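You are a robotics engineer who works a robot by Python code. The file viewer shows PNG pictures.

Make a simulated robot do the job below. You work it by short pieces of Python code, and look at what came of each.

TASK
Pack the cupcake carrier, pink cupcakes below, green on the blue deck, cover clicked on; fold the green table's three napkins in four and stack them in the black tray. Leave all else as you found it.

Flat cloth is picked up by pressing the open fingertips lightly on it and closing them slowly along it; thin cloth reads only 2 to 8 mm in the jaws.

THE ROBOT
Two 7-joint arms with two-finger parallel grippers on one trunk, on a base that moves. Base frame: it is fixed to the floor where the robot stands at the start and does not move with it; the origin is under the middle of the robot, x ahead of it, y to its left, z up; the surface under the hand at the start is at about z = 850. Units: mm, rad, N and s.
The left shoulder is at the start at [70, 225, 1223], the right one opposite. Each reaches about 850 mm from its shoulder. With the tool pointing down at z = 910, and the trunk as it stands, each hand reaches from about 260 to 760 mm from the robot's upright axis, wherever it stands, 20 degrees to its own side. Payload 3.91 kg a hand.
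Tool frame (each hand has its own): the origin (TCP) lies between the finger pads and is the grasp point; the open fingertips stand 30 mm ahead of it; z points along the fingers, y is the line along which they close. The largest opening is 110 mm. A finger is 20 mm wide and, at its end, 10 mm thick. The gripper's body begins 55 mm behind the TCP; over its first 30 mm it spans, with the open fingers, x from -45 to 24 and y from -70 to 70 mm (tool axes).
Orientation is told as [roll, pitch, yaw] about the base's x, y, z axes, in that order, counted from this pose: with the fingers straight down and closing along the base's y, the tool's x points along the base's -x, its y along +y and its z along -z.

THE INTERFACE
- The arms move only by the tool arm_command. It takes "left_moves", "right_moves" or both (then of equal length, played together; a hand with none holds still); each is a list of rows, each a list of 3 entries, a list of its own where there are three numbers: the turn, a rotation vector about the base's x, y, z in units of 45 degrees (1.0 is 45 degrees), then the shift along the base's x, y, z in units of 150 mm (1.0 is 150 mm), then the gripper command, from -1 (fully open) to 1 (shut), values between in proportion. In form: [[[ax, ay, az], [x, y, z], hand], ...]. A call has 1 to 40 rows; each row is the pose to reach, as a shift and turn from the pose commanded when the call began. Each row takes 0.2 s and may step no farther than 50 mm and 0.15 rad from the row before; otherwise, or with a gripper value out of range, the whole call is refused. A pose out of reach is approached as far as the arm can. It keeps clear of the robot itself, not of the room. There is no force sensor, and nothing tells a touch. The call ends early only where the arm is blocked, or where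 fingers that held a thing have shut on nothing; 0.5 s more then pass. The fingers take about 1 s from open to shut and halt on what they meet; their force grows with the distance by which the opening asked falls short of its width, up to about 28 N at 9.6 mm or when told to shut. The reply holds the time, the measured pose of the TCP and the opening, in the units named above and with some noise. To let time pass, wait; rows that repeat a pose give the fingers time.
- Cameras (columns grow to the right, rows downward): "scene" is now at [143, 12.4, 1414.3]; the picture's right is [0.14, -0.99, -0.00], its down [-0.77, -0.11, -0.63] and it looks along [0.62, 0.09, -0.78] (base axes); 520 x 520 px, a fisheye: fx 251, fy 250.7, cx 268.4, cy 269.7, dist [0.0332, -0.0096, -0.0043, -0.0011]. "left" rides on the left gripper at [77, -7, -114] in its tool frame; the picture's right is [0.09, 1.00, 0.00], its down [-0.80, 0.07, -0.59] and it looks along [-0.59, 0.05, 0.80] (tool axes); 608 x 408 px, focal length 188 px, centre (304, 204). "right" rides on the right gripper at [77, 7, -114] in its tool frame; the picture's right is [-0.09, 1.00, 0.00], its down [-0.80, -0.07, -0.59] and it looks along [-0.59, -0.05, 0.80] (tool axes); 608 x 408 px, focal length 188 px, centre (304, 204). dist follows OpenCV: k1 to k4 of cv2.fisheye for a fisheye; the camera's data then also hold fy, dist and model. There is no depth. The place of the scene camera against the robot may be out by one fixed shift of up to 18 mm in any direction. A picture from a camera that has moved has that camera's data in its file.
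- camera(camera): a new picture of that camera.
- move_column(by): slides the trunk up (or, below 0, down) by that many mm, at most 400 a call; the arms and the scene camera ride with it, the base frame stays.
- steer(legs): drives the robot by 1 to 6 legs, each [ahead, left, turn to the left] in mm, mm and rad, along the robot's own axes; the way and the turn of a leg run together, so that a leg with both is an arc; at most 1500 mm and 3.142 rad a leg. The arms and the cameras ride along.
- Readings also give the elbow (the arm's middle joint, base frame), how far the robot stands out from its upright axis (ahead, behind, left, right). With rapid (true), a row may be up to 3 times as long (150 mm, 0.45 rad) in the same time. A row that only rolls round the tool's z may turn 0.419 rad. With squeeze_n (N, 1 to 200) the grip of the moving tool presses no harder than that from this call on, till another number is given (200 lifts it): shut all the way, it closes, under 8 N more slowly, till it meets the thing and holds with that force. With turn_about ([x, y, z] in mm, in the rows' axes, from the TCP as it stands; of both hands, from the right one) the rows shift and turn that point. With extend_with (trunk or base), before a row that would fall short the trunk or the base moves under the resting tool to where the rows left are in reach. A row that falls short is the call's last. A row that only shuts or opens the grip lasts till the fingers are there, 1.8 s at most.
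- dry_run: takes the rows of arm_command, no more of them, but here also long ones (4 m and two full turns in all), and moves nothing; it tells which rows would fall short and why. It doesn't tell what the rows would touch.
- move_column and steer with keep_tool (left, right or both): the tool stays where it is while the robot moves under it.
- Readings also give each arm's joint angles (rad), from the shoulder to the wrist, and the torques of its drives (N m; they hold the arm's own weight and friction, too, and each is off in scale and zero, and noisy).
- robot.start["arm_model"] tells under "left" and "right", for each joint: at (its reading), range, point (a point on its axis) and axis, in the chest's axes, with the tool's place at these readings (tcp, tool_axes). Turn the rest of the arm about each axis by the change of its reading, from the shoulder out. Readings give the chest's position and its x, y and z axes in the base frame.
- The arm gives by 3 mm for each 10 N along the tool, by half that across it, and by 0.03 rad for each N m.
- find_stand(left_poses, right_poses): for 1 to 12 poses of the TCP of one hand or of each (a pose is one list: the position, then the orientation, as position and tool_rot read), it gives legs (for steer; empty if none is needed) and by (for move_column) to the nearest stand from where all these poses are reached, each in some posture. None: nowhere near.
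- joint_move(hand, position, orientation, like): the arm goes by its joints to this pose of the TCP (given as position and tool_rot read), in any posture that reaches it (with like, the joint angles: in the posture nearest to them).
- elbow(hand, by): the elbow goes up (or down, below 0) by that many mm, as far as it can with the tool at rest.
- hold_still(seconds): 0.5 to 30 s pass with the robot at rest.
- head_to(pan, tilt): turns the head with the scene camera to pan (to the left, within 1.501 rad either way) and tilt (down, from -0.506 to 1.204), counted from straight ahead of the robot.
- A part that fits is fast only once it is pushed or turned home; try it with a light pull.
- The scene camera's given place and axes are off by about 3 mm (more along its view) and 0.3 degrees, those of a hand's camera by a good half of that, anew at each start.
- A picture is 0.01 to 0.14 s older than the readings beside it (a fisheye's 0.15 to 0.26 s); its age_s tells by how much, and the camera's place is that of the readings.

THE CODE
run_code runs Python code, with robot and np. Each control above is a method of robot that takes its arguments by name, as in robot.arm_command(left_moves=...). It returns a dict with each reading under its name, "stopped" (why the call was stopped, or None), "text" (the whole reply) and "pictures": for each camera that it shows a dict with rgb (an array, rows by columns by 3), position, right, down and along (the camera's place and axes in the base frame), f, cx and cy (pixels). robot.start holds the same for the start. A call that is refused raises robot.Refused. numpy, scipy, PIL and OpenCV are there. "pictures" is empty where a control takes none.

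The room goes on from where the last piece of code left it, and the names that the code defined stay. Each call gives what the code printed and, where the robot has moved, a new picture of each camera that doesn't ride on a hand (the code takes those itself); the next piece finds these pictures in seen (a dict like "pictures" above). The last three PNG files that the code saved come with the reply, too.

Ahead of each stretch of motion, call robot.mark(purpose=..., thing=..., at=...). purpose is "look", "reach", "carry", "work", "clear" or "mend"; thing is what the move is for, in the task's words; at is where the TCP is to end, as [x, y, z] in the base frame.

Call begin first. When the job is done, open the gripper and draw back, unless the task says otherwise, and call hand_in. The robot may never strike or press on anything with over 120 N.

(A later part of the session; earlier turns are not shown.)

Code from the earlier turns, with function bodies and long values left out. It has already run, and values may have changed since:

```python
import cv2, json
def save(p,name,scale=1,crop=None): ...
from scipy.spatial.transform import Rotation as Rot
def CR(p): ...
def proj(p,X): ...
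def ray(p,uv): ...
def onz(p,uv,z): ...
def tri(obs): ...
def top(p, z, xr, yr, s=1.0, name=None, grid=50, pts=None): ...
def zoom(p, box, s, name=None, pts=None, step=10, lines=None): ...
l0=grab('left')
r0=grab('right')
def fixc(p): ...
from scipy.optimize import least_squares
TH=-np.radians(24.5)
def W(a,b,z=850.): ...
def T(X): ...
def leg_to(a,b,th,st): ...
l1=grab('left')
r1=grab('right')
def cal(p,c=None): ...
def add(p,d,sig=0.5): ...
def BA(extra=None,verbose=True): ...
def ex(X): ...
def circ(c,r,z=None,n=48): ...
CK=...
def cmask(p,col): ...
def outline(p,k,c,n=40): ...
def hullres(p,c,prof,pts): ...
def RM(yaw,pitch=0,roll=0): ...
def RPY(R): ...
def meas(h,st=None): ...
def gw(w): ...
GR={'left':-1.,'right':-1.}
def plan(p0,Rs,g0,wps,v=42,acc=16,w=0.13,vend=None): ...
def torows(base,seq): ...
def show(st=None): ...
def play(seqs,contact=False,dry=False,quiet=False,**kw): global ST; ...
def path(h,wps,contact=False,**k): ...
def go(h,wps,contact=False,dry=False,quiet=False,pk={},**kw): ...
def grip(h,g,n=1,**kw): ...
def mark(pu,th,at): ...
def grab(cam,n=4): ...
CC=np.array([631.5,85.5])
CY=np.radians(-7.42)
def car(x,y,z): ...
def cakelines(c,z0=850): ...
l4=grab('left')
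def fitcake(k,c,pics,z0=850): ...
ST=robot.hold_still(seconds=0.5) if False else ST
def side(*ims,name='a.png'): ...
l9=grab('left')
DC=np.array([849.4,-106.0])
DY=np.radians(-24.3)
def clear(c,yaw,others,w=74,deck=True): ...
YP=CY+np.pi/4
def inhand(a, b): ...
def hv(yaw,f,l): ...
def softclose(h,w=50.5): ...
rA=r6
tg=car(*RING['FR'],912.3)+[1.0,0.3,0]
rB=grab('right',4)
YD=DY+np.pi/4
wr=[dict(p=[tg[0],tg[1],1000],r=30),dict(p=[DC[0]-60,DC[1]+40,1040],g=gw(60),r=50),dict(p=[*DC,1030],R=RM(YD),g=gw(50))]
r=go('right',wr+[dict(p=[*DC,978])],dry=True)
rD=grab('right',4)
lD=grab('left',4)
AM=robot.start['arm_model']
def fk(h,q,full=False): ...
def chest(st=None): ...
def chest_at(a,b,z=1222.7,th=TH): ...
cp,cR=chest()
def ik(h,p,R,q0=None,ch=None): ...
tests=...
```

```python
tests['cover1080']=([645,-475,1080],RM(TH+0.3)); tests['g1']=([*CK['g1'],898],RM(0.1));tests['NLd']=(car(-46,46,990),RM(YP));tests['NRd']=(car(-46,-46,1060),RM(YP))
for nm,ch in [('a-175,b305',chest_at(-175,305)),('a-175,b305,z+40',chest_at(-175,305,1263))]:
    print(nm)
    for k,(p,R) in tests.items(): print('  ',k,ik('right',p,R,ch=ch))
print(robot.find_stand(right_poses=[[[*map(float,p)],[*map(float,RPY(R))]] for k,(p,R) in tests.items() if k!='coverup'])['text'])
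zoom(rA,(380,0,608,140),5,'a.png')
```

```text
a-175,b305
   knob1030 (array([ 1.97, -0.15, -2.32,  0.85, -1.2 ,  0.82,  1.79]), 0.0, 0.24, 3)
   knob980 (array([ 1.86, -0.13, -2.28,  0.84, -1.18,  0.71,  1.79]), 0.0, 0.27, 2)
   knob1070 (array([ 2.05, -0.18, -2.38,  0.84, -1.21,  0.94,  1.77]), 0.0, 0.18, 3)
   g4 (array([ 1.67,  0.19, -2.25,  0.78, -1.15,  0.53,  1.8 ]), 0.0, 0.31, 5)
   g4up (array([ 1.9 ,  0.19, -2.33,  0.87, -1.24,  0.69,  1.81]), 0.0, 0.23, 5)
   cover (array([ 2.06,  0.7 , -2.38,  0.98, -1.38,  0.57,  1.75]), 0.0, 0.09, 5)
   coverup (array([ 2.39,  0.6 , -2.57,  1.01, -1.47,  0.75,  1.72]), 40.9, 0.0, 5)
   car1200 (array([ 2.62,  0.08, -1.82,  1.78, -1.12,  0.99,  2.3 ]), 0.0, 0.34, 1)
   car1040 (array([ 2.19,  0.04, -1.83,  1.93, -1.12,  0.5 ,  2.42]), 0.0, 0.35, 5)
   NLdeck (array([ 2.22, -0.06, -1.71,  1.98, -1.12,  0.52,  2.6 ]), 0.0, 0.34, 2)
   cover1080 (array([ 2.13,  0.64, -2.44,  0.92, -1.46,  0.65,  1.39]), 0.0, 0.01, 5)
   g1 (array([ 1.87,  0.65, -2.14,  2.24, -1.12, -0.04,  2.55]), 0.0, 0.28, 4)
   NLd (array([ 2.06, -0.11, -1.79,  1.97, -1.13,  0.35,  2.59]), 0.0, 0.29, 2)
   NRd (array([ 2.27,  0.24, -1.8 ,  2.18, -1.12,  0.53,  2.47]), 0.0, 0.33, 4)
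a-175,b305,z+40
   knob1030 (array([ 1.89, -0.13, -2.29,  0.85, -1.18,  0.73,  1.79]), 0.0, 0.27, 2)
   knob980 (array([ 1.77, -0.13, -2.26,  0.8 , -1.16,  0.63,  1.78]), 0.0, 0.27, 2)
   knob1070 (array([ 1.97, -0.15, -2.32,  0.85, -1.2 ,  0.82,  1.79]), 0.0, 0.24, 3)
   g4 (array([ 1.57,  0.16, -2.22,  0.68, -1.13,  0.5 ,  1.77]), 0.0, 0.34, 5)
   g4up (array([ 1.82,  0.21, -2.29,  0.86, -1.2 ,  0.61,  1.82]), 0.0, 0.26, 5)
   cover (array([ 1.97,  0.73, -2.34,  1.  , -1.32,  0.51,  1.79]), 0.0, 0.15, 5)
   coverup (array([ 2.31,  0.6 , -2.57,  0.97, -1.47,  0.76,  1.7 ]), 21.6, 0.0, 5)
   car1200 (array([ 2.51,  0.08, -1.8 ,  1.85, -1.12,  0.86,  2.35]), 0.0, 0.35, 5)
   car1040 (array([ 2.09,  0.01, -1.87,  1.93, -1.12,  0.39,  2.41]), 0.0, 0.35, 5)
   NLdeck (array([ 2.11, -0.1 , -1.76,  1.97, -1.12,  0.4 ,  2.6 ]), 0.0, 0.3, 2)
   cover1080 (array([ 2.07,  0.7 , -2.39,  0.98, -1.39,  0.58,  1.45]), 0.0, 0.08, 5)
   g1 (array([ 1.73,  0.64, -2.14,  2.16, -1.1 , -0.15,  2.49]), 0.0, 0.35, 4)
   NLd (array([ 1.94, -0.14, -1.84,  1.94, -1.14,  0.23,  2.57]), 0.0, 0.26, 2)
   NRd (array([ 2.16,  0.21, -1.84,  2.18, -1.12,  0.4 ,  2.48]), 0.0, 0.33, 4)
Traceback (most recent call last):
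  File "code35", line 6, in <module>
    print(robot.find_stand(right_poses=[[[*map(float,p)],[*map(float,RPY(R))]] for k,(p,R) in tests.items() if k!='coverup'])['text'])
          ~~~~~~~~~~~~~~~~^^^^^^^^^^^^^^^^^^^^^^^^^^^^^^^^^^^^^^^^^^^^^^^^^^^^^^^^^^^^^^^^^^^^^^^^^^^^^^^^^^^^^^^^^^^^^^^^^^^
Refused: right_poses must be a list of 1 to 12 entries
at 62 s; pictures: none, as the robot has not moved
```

```python
p,_=meas('right')
mark('clear','pink cupcake',[p[0],p[1],1030])
go('right',[dict(p=[p[0],p[1],990])],quiet=True)
mark('reach','blue deck',[*DC,980])
ST=robot.move_column(by=40); print(ST['stopped'])
ST=robot.steer(legs=[leg_to(-175,305,TH,ST)]); print(ST['stopped'],T(ST['robot x, y, heading'][:2]),ST['robot x, y, heading']); show()
CMD={h:meas(h) for h in GR}
wr=[dict(p=[*DC,1030],R=RM(YD),g=gw(50))]
r=go('right',wr+[dict(p=[*DC,978])],dry=True)
if 'every row' in r['text']: go('right',wr)
rD=grab('right',4); lD=grab('left',4); sD=grab('scene',6)
save(rD,'a.png',2); save(lD,'b.png',2)
```

```text
None
None [-176.83582345  305.80134327    0.        ] [300.9, 167.6, -0.428]
left [ 871.8  250.4 1099.3] T [ 308.3  617.9 1099.3] [-0.002 -0.005 -0.536] w 74.2 q [2.335, 0.899, -2.276, 1.763, -1.412, 0.421, 2.199]
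right [ 713.8   -9.7 1030.4] T [ 272.4  315.7 1030.4] [-0.003  0.     0.649] w 73.9 q [1.96, 0.168, -1.915, 1.682, -1.255, 0.342, 1.997]
t 65.9 stopped None
10 rows; every row is in reach
left [ 870.9  251.6 1099.6] T [ 307.   618.6 1099.6] [-0.003 -0.007 -0.536] w 74.2 q [2.337, 0.899, -2.274, 1.765, -1.412, 0.421, 2.199]
right [ 847.9 -106.2 1029.2] T [ 434.5  283.5 1029.2] [-0.002  0.003  0.365] w 49.8 q [1.859, -0.089, -2.164, 0.843, -1.286, 0.618, 1.716]
t 68.5 stopped None
at 69 s; pictures: scene, a.png, b.png
```

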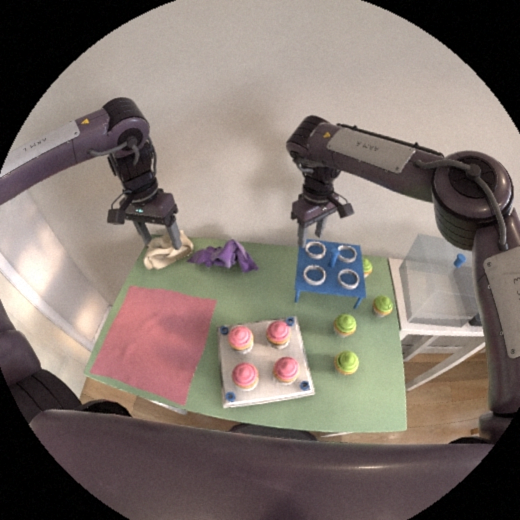

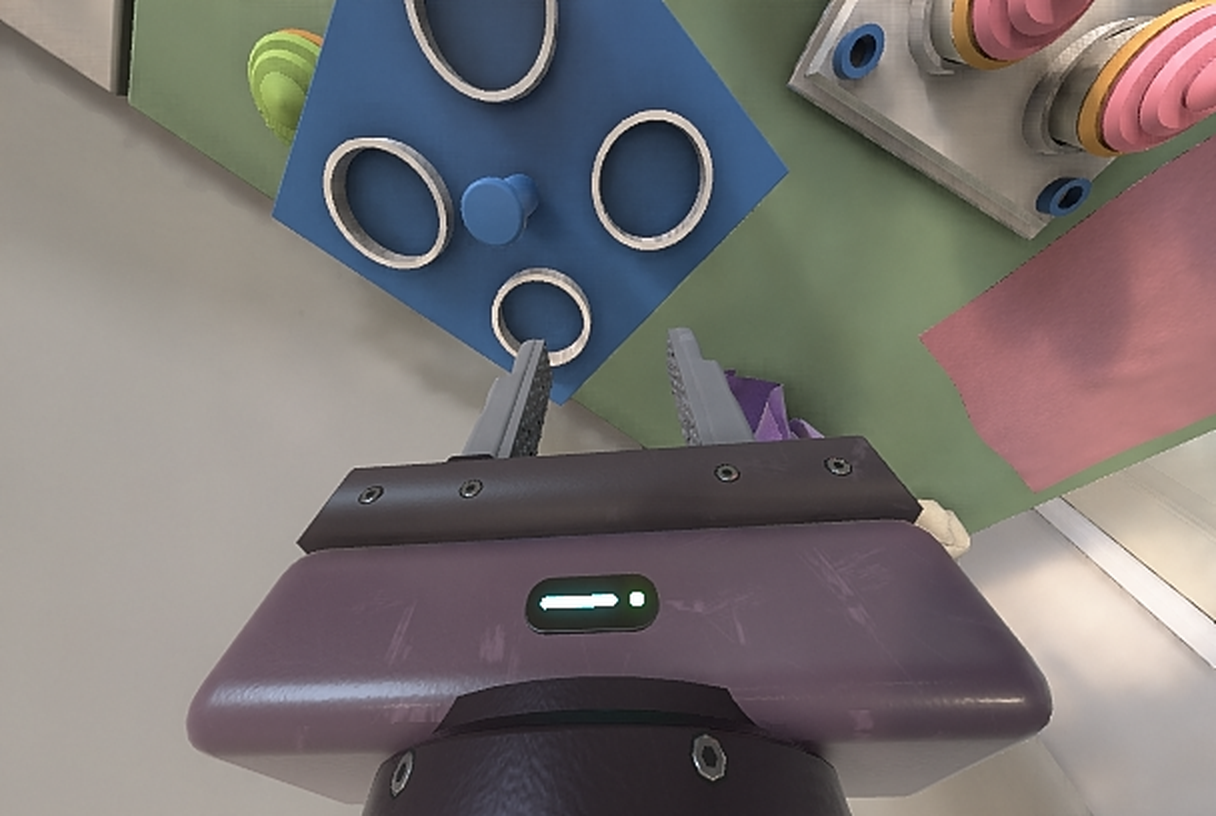

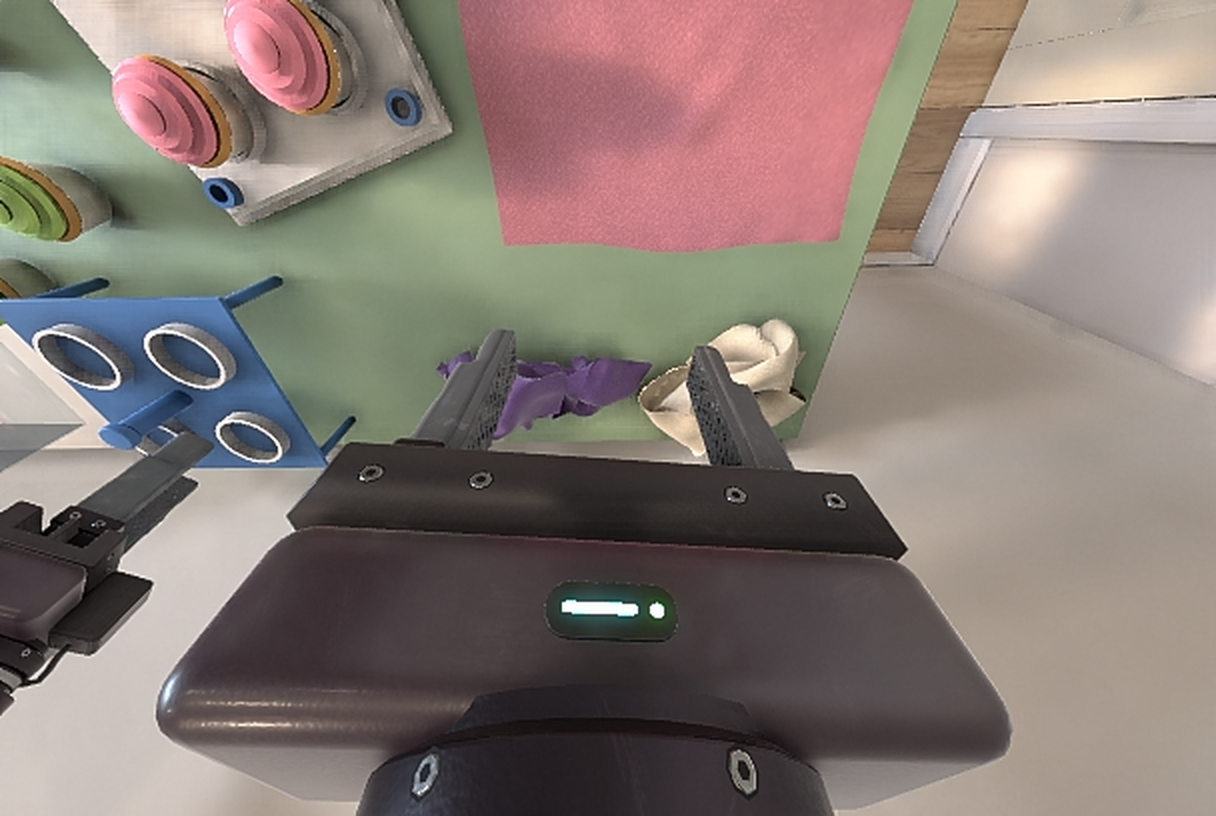

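```python
def dk(x,y,z,C=None,Y=None):
    C=DC if C is None else C; Y=DY if Y is None else Y
    return np.array([C[0]+x*np.cos(Y)-y*np.sin(Y),C[1]+x*np.sin(Y)+y*np.cos(Y),z])
SQ=[(1,1),(1,-1),(-1,-1),(-1,1),(1,1)]
def decklines(C=None,Y=None,dz=0):
    return [[dk(sx*95,sy*95,925.8+dz,C,Y) for sx,sy in SQ]]+[circ(dk(sx*45.7,sy*45.7,940+dz,C,Y),r) for sx,sy in SQ[:4] for r in (25.3,28.5)]+[circ(dk(0,0,982+dz,C,Y),11)]+[[dk(sx*84.7,sy*84.7,z+dz,C,Y) for z in (850,926)] for sx,sy in SQ[:4]]
def baselines():
    return [circ(car(sx*84.7,sy*84.7,z),r) for sx,sy in SQ[:4] for r,z in [(5.6,876.4),(10,876.4)]]+[[car(sx*h,sy*h,z) for sx,sy in SQ] for h,z in [(106.6,857.9)]]
print(rD['position'],rD['along'],lD['position'])
zoom(cal(rD),(100,0,608,240),2.5,'a.png',lines=decklines()+baselines(),step=20)
zoom(cal(lD),(0,0,400,260),3,'b.png',lines=decklines()+baselines(),step=20)
zoom(cal(sD),(200,220,420,420),5,'c.png',lines=decklines()+baselines(),step=20)
```

```text
[ 773.8 -126.9 1144.1] [ 0.5693  0.1606 -0.8063] [ 800.9  286.2 1213.3]
at 69 s; pictures: a.png, b.png, c.png
```

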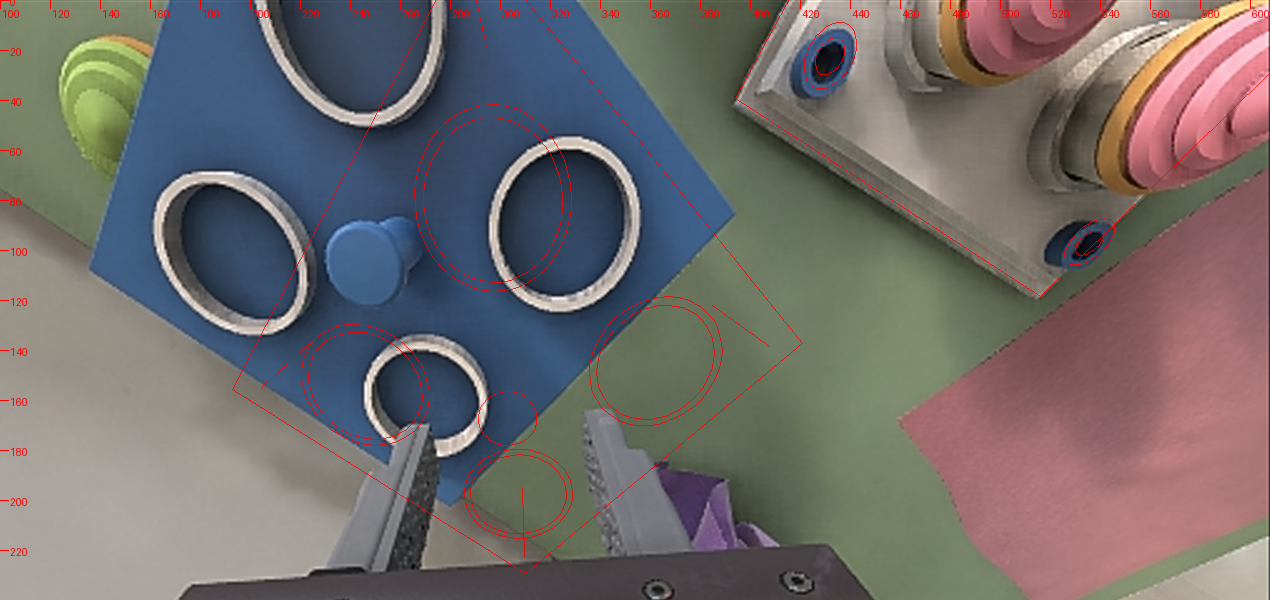

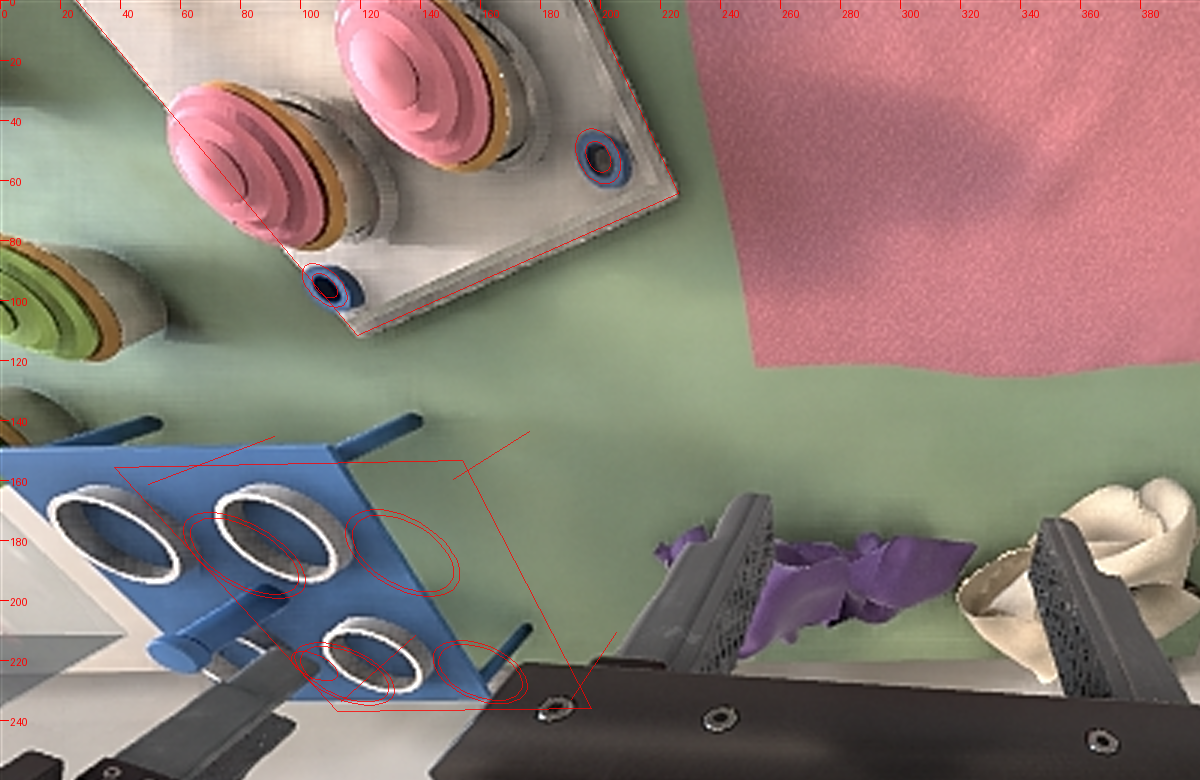

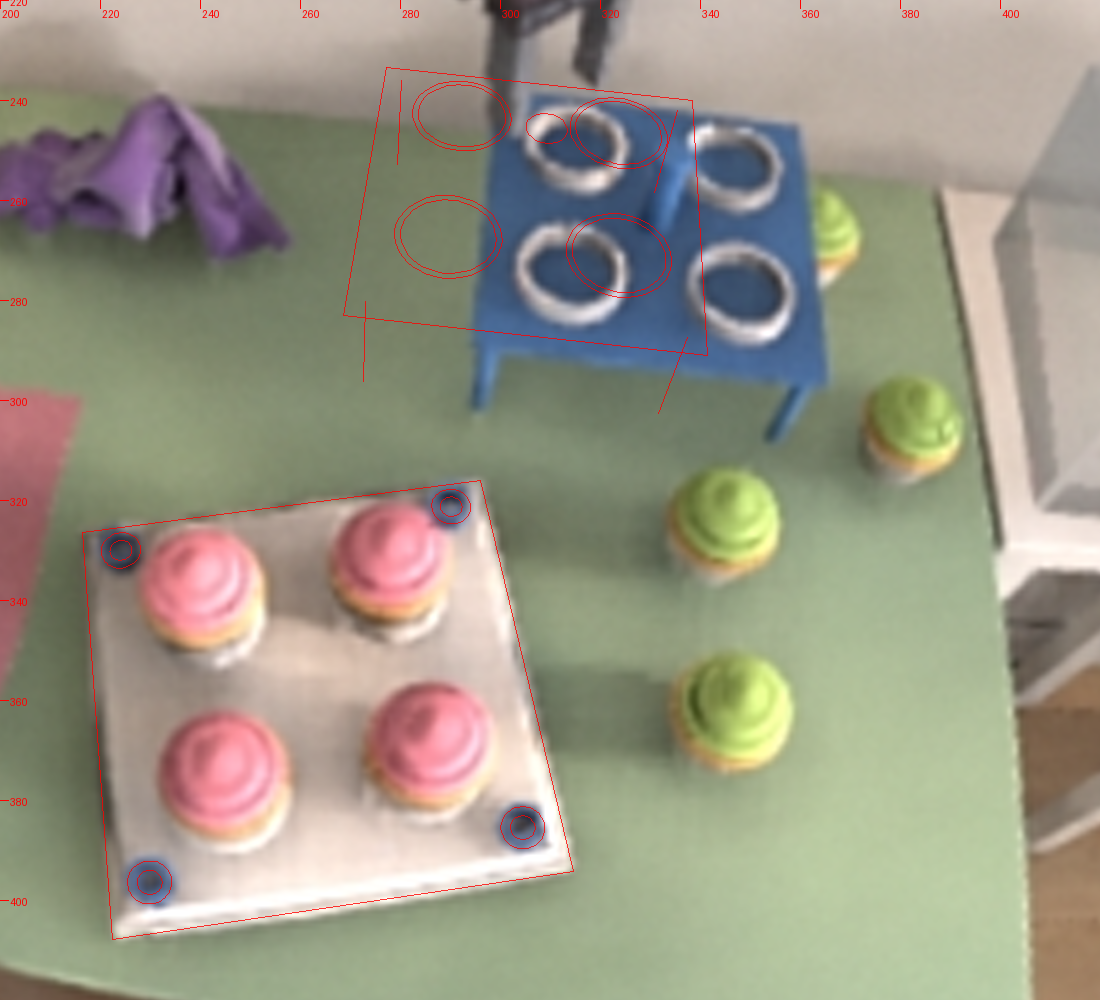

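```python
print(tri([(cal(rD),(246.5,104.5)),(cal(lD),(58.5,217.5))]))
zoom(cal(rD),(120,0,400,215),4.5,'a.png')
L=[l for k in ['g1','g2','g3','g4'] for l in cakelines(CK[k])]
zoom(cal(sD),(280,220,420,400),6,'b.png',lines=L)
zoom(cal(lD),(0,125,200,245),6,'c.png')
```

```text
(array([ 810. , -162. ,  983.6]), [0.1, 0.1])
at 69 s; pictures: a.png, b.png, c.png
```

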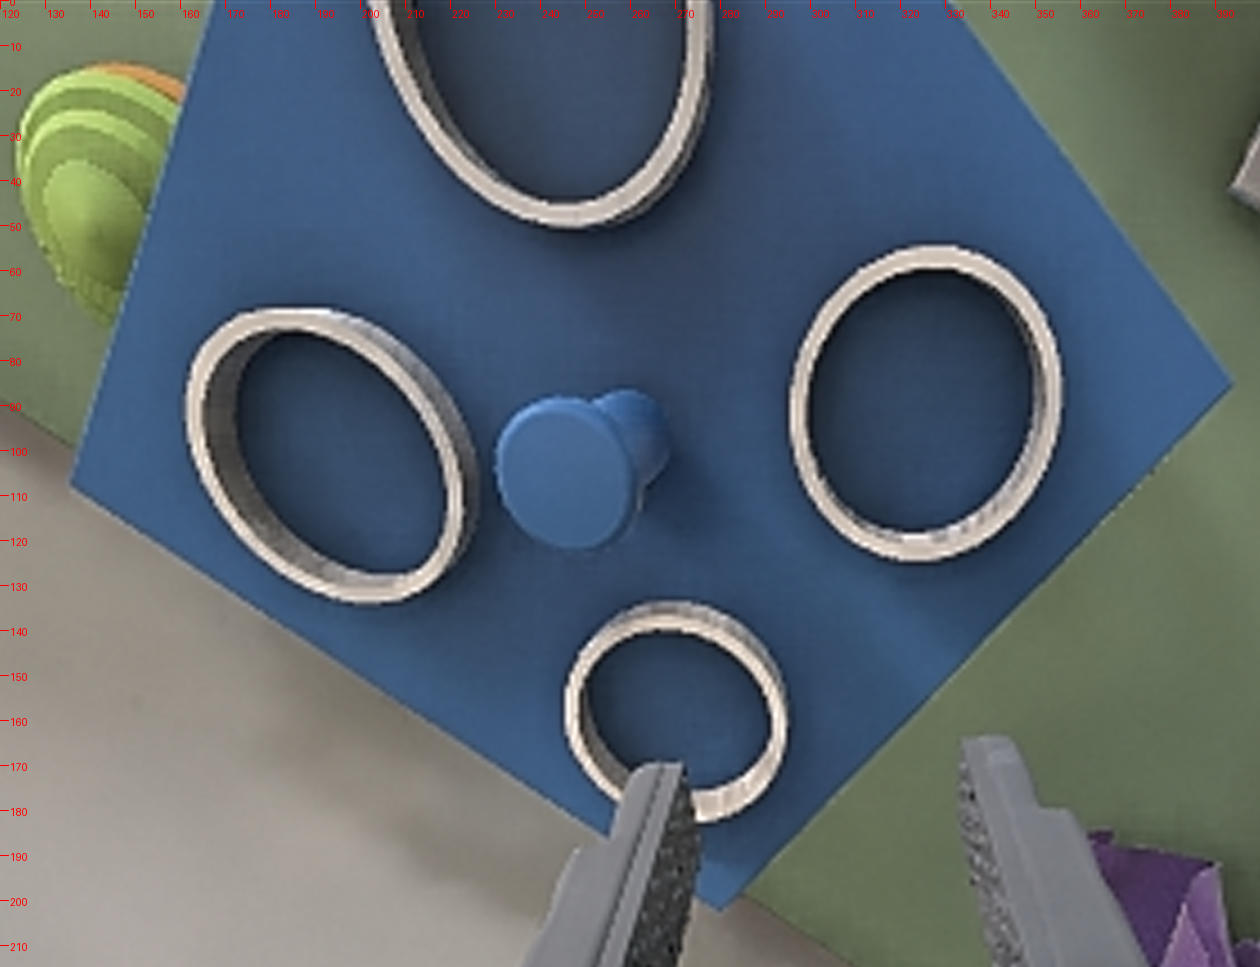

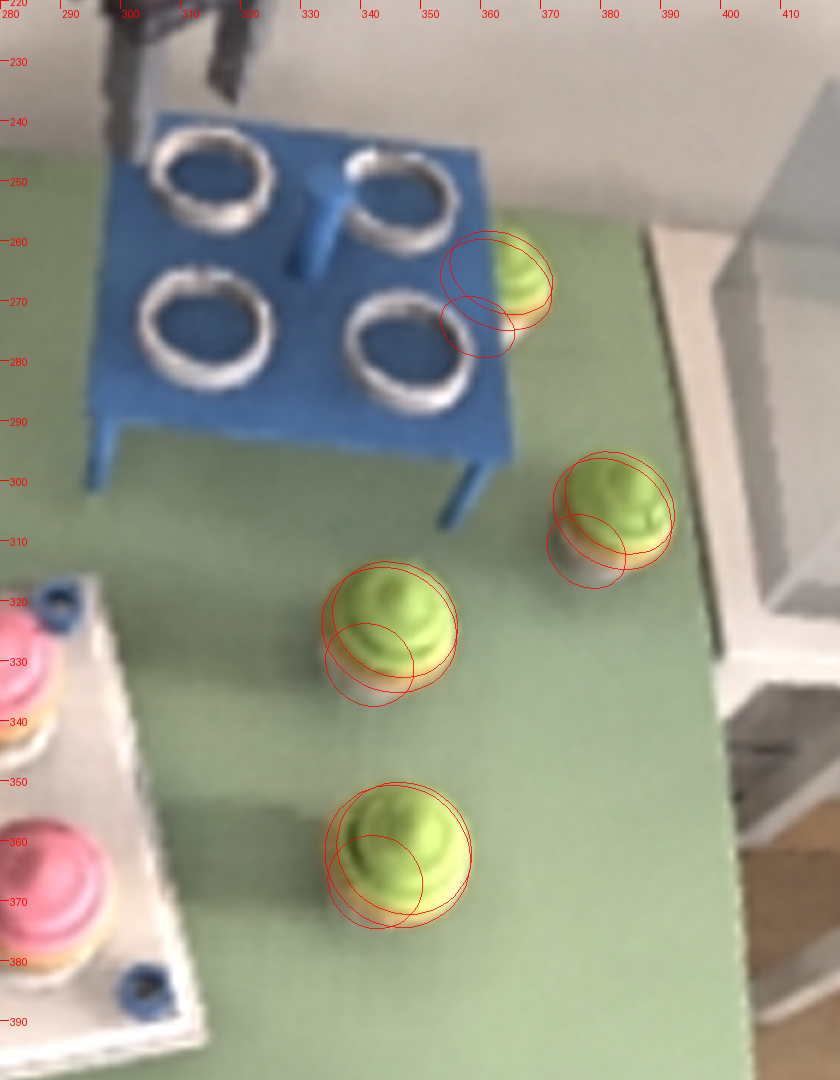

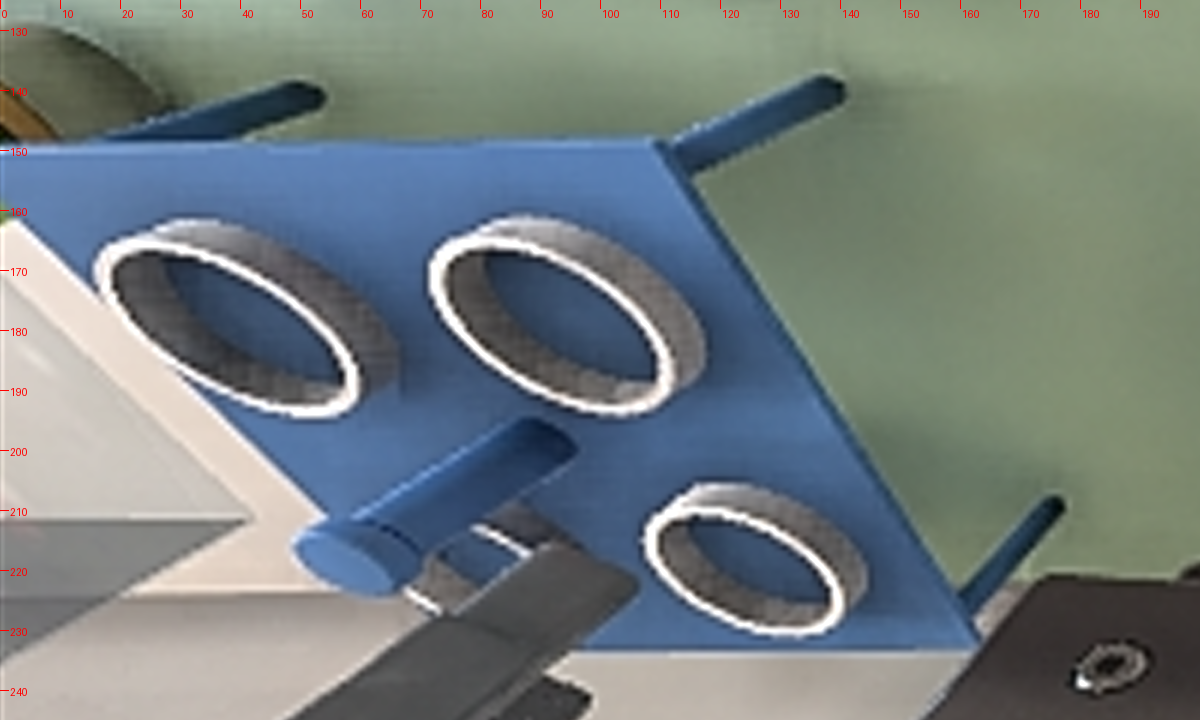

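```python
def lum(p): return p['rgb'].astype(np.float32)[...,0]*0.6+p['rgb'].astype(np.float32)[...,1]*0.4
def blue(p):
    im=p['rgb'].astype(np.float32); return ((im[...,2]-im[...,0])/(im.sum(-1)+10)).astype(np.float32)
def prof(img,uv,nrm,half,st=0.1):
    t=np.arange(-half,half+1e-6,st); q=(uv[:,None,:]+t[None,:,None]*nrm[:,None,:]).astype(np.float32)
    return t,cv2.remap(img,q[...,0],q[...,1],cv2.INTER_CUBIC,borderMode=cv2.BORDER_REPLICATE)
def pose_apply(x,L,piv=np.zeros(3)):
    # x = cx,cy,cz,yaw,tiltx,tilty ; L in object frame
    R=Rot.from_rotvec([x[4],x[5],0]).as_matrix()@Rot.from_euler('z',x[3]).as_matrix()
    return (L-piv)@R.T+piv+x[:3]
def curve_circ(cx,cy,z,r,n=40):
    t=np.linspace(0,2*np.pi,n,endpoint=False); P_=np.stack([cx+r*np.cos(t),cy+r*np.sin(t),0*t+z],-1); N=np.stack([np.cos(t),np.sin(t),0*t],-1); return P_,N
def curve_sq(h,z,n=24):
    P_=[];N=[]
    for k in range(4):
        c,s=np.cos(k*np.pi/2),np.sin(k*np.pi/2)
        for t in np.linspace(-0.93,0.93,n): P_.append([h*c-t*h*s,h*s+t*h*c,z]);N.append([c,s,0])
    return np.array(P_),np.array(N)
def findedges(p,x,curves,half,piv):
    out=[]
    for (P_,N),kind in curves:
        X=pose_apply(x,P_,piv); Tn=np.cross([0,0,1],N)
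        uv=proj(p,X); tv=proj(p,pose_apply(x,P_+Tn*0.5,piv))-uv; ov=proj(p,pose_apply(x,P_+N*0.5,piv))-uv
        n=np.stack([tv[:,1],-tv[:,0]],-1); n/=np.linalg.norm(n,axis=1)[:,None]+1e-9; n*=np.sign((n*ov).sum(1))[:,None]
        H,Wd=p['rgb'].shape[:2]; ok=(uv[:,0]>3)&(uv[:,0]<Wd-4)&(uv[:,1]>3)&(uv[:,1]<H-4)
        if p['cam']!='scene': ok&=uv[:,1]<(224-(uv[:,0]-300)*0.05*(1 if p['cam']=='right' else -1))-3
        if kind=='ridge':
            t,v=prof(lum(p),uv,n,half); pk=v.max(1); base=np.minimum(v[:,0],v[:,-1]); w=np.clip(v-(pk-0.2*(pk-base))[:,None],0,None)
            off=(w*t).sum(1)/(w.sum(1)+1e-9); ok&=(pk-np.maximum(v[:,0],v[:,-1])>25)&(pk>130)
        elif kind=='blueout':
            t,v=prof(blue(p),uv,n,half); g=-np.gradient(v,axis=1); w=np.clip(g-0.5*g.max(1)[:,None],0,None); off=(w*t).sum(1)/(w.sum(1)+1e-9); ok&=(v[:,0]>0.1)&(v[:,-1]<0.04)
        elif kind in('up','down'):
            t,v=prof(lum(p)+p['rgb'][...,2].astype(np.float32),uv,n,half); g=np.gradient(v,axis=1)*(1 if kind=='up' else -1); w=np.clip(g-0.6*g.max(1)[:,None],0,None); off=(w*t).sum(1)/(w.sum(1)+1e-9); ok&=g.max(1)>2.0
        out.append((P_[ok],(uv+off[:,None]*n)[ok],n[ok]))
    return [np.concatenate([o[i] for o in out]) for i in range(3)]
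def edgefit(pics,x0,curves,free=(0,1,3),halves=(6,4,3),piv=np.zeros(3),prior=None):
    x=np.array(x0,float); free=list(free); pics=[cal(p) for p in pics]
    for half in halves:
        E=[findedges(p,x,curves,half,piv) for p in pics]
        def f(y):
            z=x.copy(); z[free]=y
            r=[((proj(p,pose_apply(z,e[0],piv))-e[1])*e[2]).sum(1) for p,e in zip(pics,E)]
            if prior is not None: r.append(((z-np.array(x0))/np.array(prior))[free]*0.5)
            return np.concatenate(r)
        o=least_squares(f,x[free],loss='cauchy',f_scale=0.4,x_scale=np.array([1,1,1,.01,.01,.01])[free]); x[free]=o.x
    return x,len(o.fun),round(float(np.median(abs(o.fun))),2)
DECK=[(curve_circ(sx*45.7,sy*45.7,14.2,26.9),'ridge') for sx,sy in SQ[:4]]+[(curve_sq(95,0),'blueout')]
np.set_printoptions(suppress=True,precision=4,linewidth=160)
for pics in ([rD],[lD],[rD,lD]):
    print(edgefit(pics,[810,-162,925.8,DY,0,0],DECK),edgefit(pics,[810,-162,925.8,DY,0,0],DECK,free=(0,1,2,3)))
xd=edgefit([rD],[810,-162,925.8,DY,0,0],DECK,free=(0,1,2,3))[0]
zoom(cal(rD),(120,0,400,215),4.5,'a.png',lines=decklines(xd[:2],xd[3],xd[2]-925.8))
```

```text
(array([ 811.4985, -161.7197,  925.8   ,   -0.4332,    0.    ,    0.    ]), 193, 0.47) (array([ 811.96  , -162.1036,  923.802 ,   -0.4331,    0.    ,    0.    ]), 196, 0.2)
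(array([ 811.5164, -161.0474,  925.8   ,   -0.4334,    0.    ,    0.    ]), 123, 0.11) (array([ 811.4784, -161.6326,  925.3723,   -0.4333,    0.    ,    0.    ]), 123, 0.1)
(array([ 811.5026, -161.5001,  925.8   ,   -0.4346,    0.    ,    0.    ]), 315, 0.29) (array([ 811.6054, -162.0358,  924.7621,   -0.4318,    0.    ,    0.    ]), 320, 0.24)
at 69 s; pictures: a.png
```

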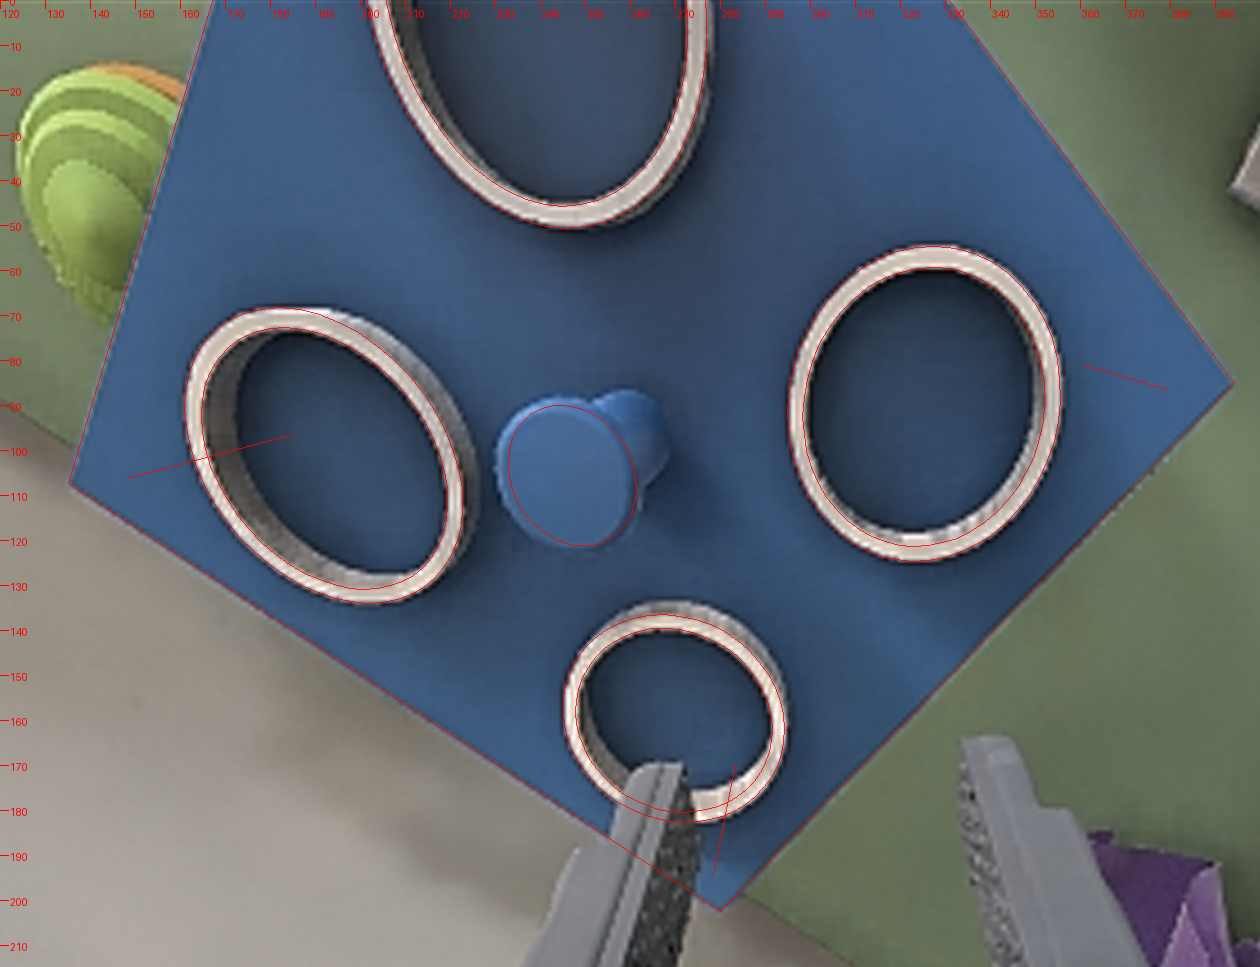

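```python
DC=np.array([811.7,-162.0]); DY=-0.433; YD=DY+np.pi/4
mark('reach','blue deck',[*DC,977])
go('right',[dict(p=[*DC,1028],R=RM(YD),g=gw(46),r=12),dict(p=[*DC,977],v=20)])
rE=grab('right',4)
x=edgefit([rE],[*DC,924.8,DY,0,0],DECK,free=(0,1,2,3)); print(x)
p,_=meas('right')
if np.linalg.norm(x[0][:2]-p[:2])<2.5:
    grip('right',1,squeeze_n=25)
rF=grab('right',4)
x=edgefit([rF],x[0],DECK,free=(0,1,2,3,4,5)); print(x); xd=x[0]
zoom(cal(rF),(60,0,560,240),2.5,'a.png',lines=decklines(xd[:2],xd[3],xd[2]-925.8),step=20)
```

```text
left [ 870.9  251.7 1099.6] T [ 307.   618.7 1099.6] [-0.003 -0.007 -0.536] w 74.2 q [2.337, 0.899, -2.276, 1.763, -1.412, 0.421, 2.197]
right [ 812.2 -161.4  978. ] T [424.9 218.5 978. ] [ 0.005 -0.002  0.347] w 45.9 q [1.813, 0.14, -2.15, 1.079, -1.183, 0.466, 1.756]
t 70.8 stopped None
(array([ 812.5334, -161.4993,  924.1334,   -0.4323,    0.    ,    0.    ]), 152, 0.23)
left [ 870.8  251.8 1099.7] T [ 306.8  618.8 1099.7] [-0.003 -0.007 -0.536] w 74.2 q [2.337, 0.899, -2.276, 1.763, -1.412, 0.421, 2.197]
right [ 812.2 -161.4  978.6] T [424.9 218.5 978.6] [ 0.    -0.004  0.347] w 23.1 q [1.815, 0.143, -2.15, 1.082, -1.183, 0.459, 1.758]
t 72.0 stopped None
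(array([ 811.855 , -161.6561,  923.99  ,   -0.4324,    0.0019,   -0.0072]), 173, 0.21)
at 72 s; pictures: scene, a.png
```

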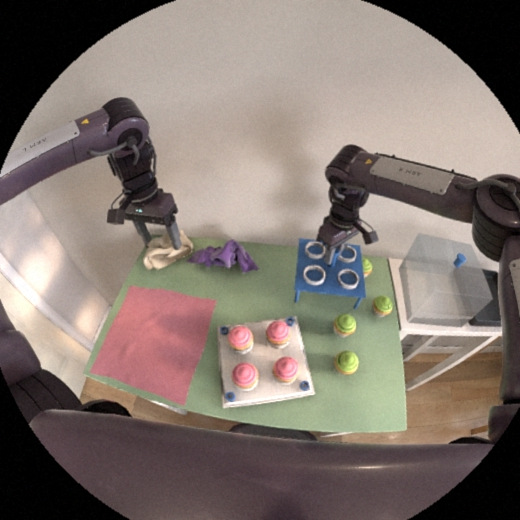

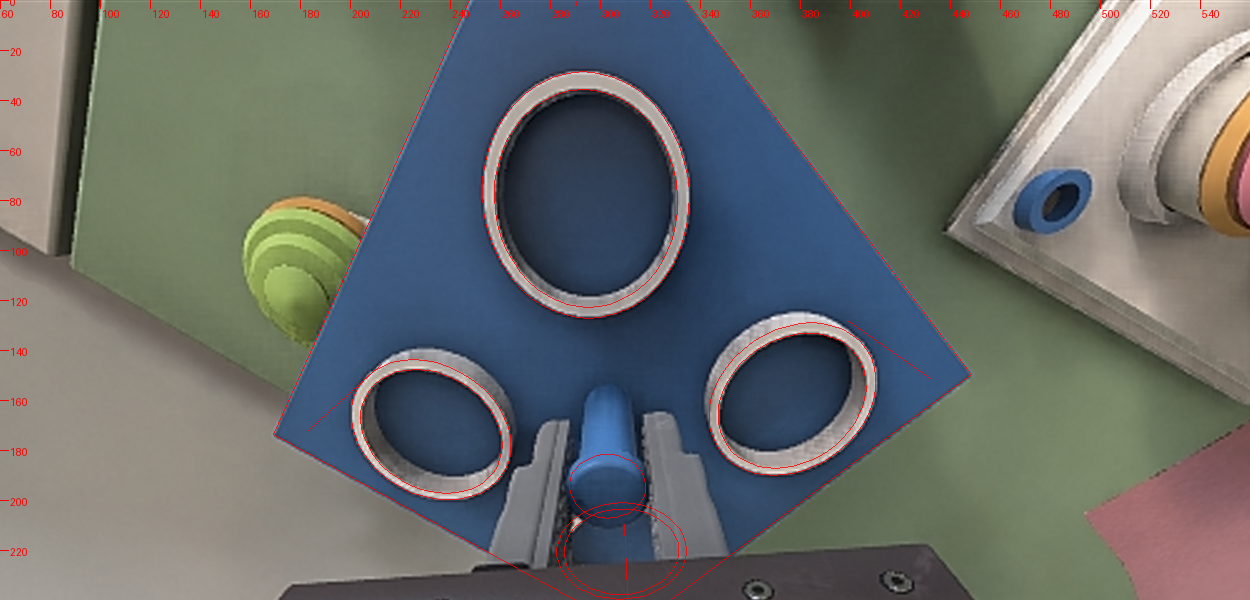

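```python
PH0=meas('right'); XD0=xd.copy()
SK={'sFL':(1,1),'sFR':(1,-1),'sNR':(-1,-1),'sNL':(-1,1)}
def socketfit(p,k):
    c=car(SK[k][0]*84.7,SK[k][1]*84.7,876.4); uv=proj(cal(p),c)
    if not(8<uv[0]<600 and 8<uv[1]<225): return None
    try: x,n,e=edgefit([p],[*c,0,0,0],[(curve_circ(0,0,0,5.7,24),'up')],free=(0,1),halves=(3.5,2.5,2))
    except Exception as ex_: return None
    return x[:3],n,e,(x[:2]-c[:2]).round(1)
for nm,p in dict(l0=l0,r0=r0,l1=l1,r1=r1,l4=l4,l9=l9,rA=rA,rB=rB,rD=rD,lD=lD,rE=rE,rF=rF).items():
    for k in SK:
        r=socketfit(p,k)
        if r: print(nm,k,r[1:])
```

```text
numpy/_core/fromnumeric.py:3860: RuntimeWarning: Mean of empty slice.
  return _methods._mean(a, axis=axis, dtype=dtype,
numpy/_core/_methods.py:144: RuntimeWarning: invalid value encountered in scalar divide
  ret = ret.dtype.type(ret / rcount)
l0 sFL (0, nan, array([ 3.2, -2. ]))
l0 sFR (24, 0.13, array([1.5, 0.7]))
l0 sNR (24, 0.35, array([ 2.5, -3.5]))
l0 sNL (24, 0.24, array([1.3, 0.9]))
r0 sFL (10, 0.44, array([-11.2,  11.3]))
r0 sFR (21, 0.63, array([2.2, 0.5]))
r0 sNR (24, 0.37, array([1.2, 0.6]))
r0 sNL (24, 0.24, array([0.9, 1.2]))
l1 sFL (24, 0.26, array([ 0. , -0.5]))
l1 sFR (24, 0.36, array([ 0.5, -1.1]))
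r1 sFL (24, 0.33, array([ 0.8, -0.5]))
r1 sFR (24, 0.37, array([0.9, 0.1]))
l4 sFL (24, 0.64, array([0.6, 0.1]))
l4 sFR (24, 0.56, array([ 1. , -0.2]))
l9 sFL (19, 1.05, array([0.3, 1.3]))
l9 sFR (8, 0.08, array([0.4, 0.1]))
l9 sNR (23, 0.63, array([ 0.5, -0.5]))
rA sFR (24, 0.39, array([1.3, 2.4]))
rA sNR (24, 0.46, array([0.6, 2. ]))
rA sNL (24, 0.48, array([0.4, 1.6]))
rB sFR (24, 0.54, array([1.7, 2.7]))
rB sNL (20, 0.46, array([1.2, 1.1]))
rD sFL (24, 0.29, array([1.2, 0.6]))
rD sFR (24, 0.5, array([2.6, 0.3]))
lD sFL (24, 0.41, array([ 0.7, -0.4]))
lD sFR (24, 0.24, array([ 1.3, -0.9]))
rE sFL (24, 0.35, array([1.5, 0.6]))
rE sFR (24, 0.5, array([1.6, 0.6]))
rF sFL (24, 0.34, array([ 1.3, -0.2]))
rF sFR (24, 0.56, array([1.5, 0.3]))
at 72 s; pictures: none, as the robot has not moved
```

```python
p0,Rh0=PH0
dC=np.array([812.2,-161.5,925.8])-p0
Rz=lambda a: Rot.from_euler('z',a).as_matrix()
dyaw=CY-(-0.4324); Rt=Rz(dyaw)@Rh0
def tcp_for(cxy,zdeck): return np.array([cxy[0],cxy[1],zdeck])-Rz(dyaw)@dC
CT=CC+[1.0,1.2]
tg=tcp_for(CT,925.8+33)
wp=[dict(p=[p0[0],p0[1],1078],r=15),dict(p=[tg[0],tg[1],1078],R=Rt,r=15),dict(p=tg,v=16)]
r=go('right',wp,dry=True)
if 'every row' in r['text']:
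    mark('carry','blue deck',tcp_for(CT,925.8+15))
    go('right',wp,pk=dict(v=32,acc=9))
print(tg,RPY(Rt))
rG=grab('right',4); lG=grab('left',4); sG=grab('scene',8)
x=edgefit([rG],[*CT,924+33,CY,0,0],DECK,free=(0,1,2,3,4,5)); print(x); xg=x[0]
print(edgefit([lG],[*CT,925+33,CY,0,0],DECK,free=(0,1,2,3)))
zoom(cal(lG),(0,0,240,140),5,'a.png',lines=baselines(),step=20)
zoom(cal(sG),(205,290,335,415),8,'b.png',step=20)
zoom(cal(rG),(60,0,560,240),2.5,'c.png',lines=decklines(xg[:2],xg[3],xg[2]-925.8),step=20)
```

```text
18 rows; every row is in reach
left [ 870.9  251.7 1099.6] T [ 307.   618.7 1099.6] [-0.003 -0.007 -0.536] w 74.2 q [2.334, 0.895, -2.274, 1.761, -1.41, 0.421, 2.199]
right [ 632.3   86.5 1011.4] T [ 158.4  369.4 1011.4] [ 0.007 -0.005  0.651] w 23.1 q [2.005, 0.016, -1.885, 1.929, -1.126, 0.298, 2.407]
t 76.9 stopped None
[ 632.4702   86.7954 1011.6   ] [ 0.     -0.004   0.6499]
(array([631.8725,  86.419 , 956.7588,  -0.1294,   0.0091,  -0.0062]), 157, 0.22)
(array([631.3998,  82.6662, 956.9419,  -0.1276,   0.    ,   0.    ]), 77, 0.26)
at 77 s; pictures: scene, a.png, b.png, c.png
```

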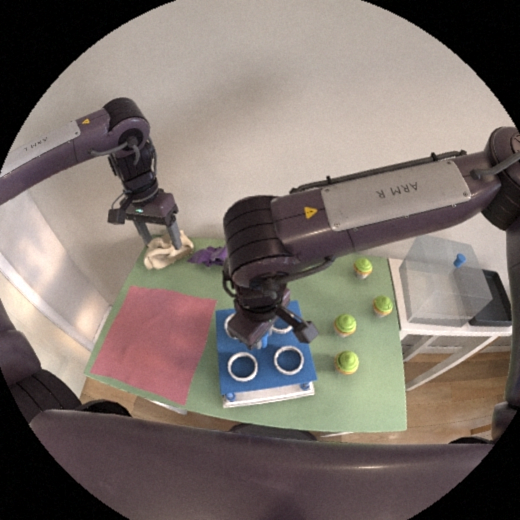

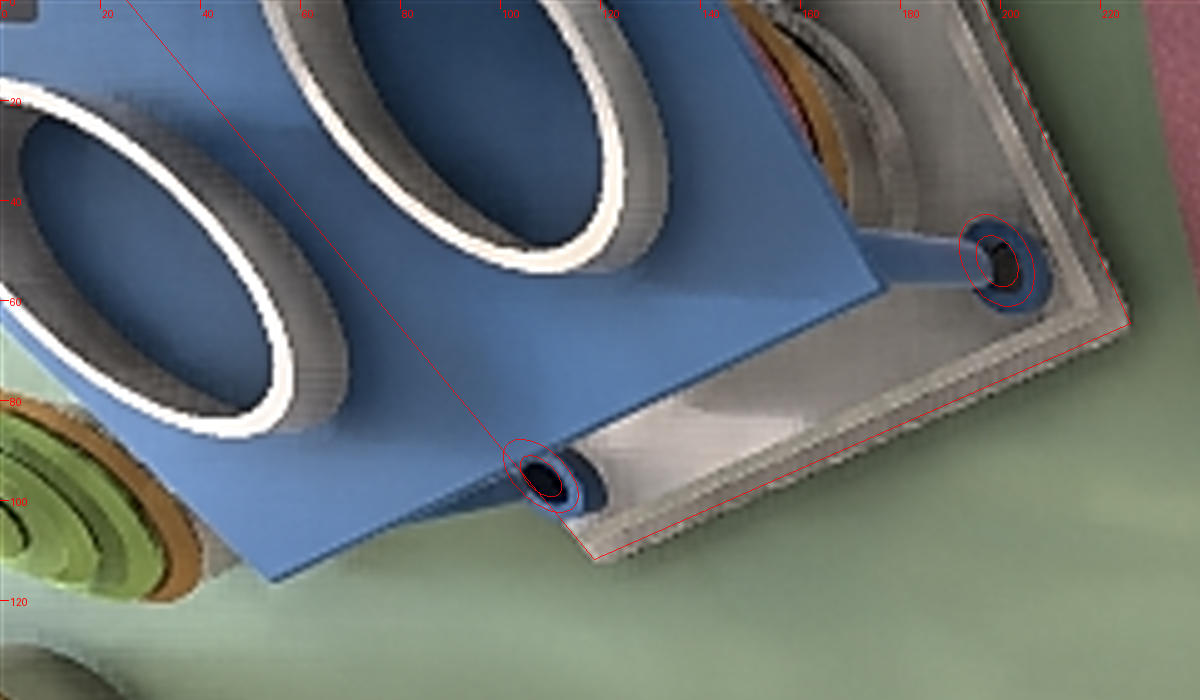

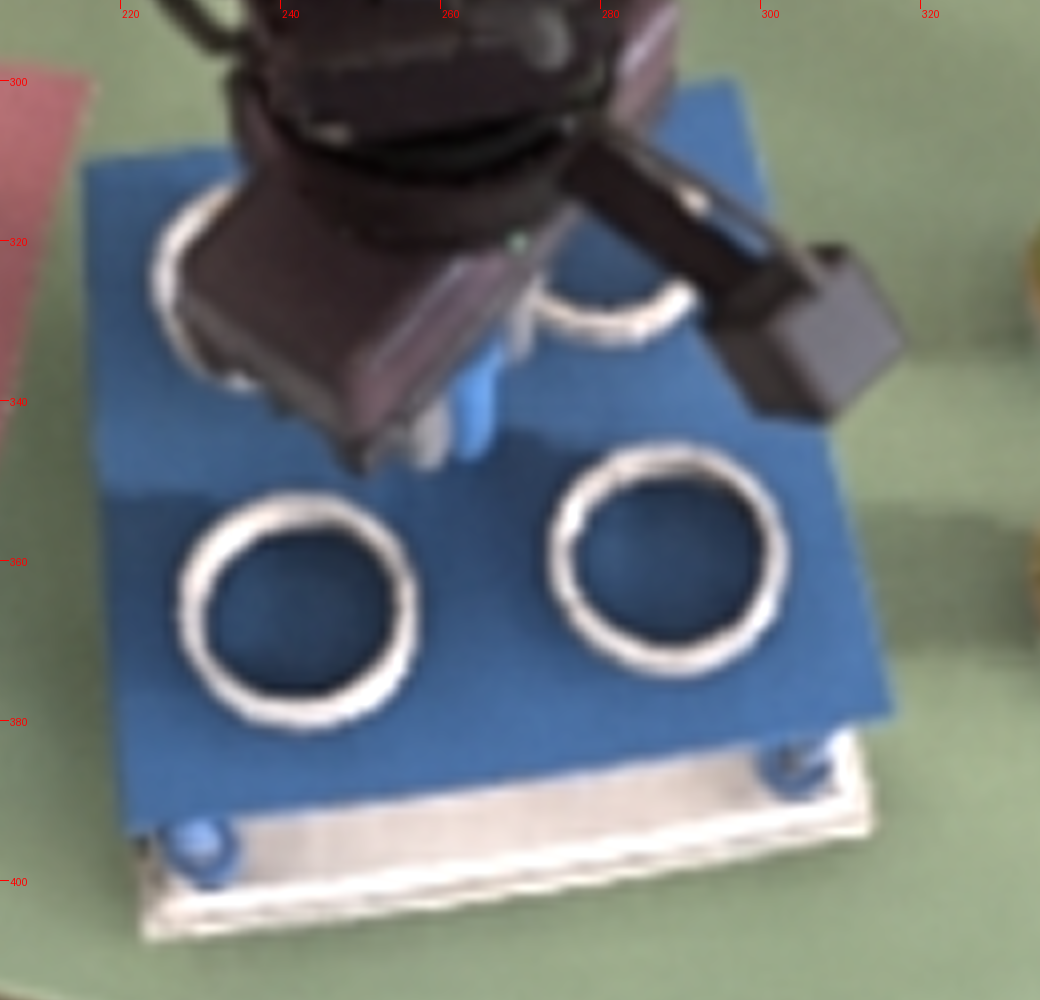

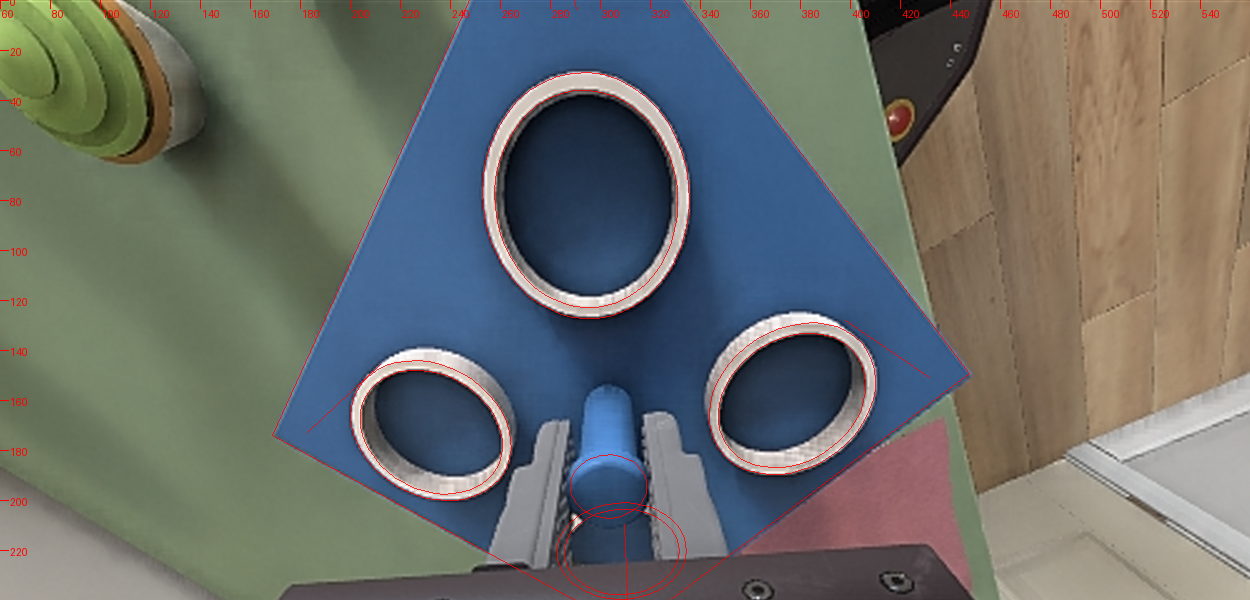

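```python
def feet():
    p,R=meas('right'); F0=np.array([dk(sx*84.7,sy*84.7,850,[812.2,-161.5],-0.4324) for sx,sy in SQ[:4]])
    return p+(F0-PH0[0])@(R@PH0[1].T).T
Fe=feet(); So=np.array([car(sx*84.7,sy*84.7,876.4) for sx,sy in SQ[:4]]); print(Fe-So)
L=[circ(f,4,f[2]+dz) for f in Fe for dz in (3,30)]+[circ(s,5.6) for s in So]
side(zoom(cal(lG),(165,30,220,75),12,lines=L),zoom(cal(lG),(75,75,130,120),12,lines=L))
side(zoom(cal(sG),(218,383,243,408),24,lines=L),zoom(cal(sG),(292,373,317,398),24,lines=L),name='b.png')
```

```text
[[0.304  1.8059 6.5273]
 [0.493  1.7841 5.5648]
 [0.4695 1.5913 6.2777]
 [0.2805 1.613  7.2403]]
at 77 s; pictures: a.png, b.png
```

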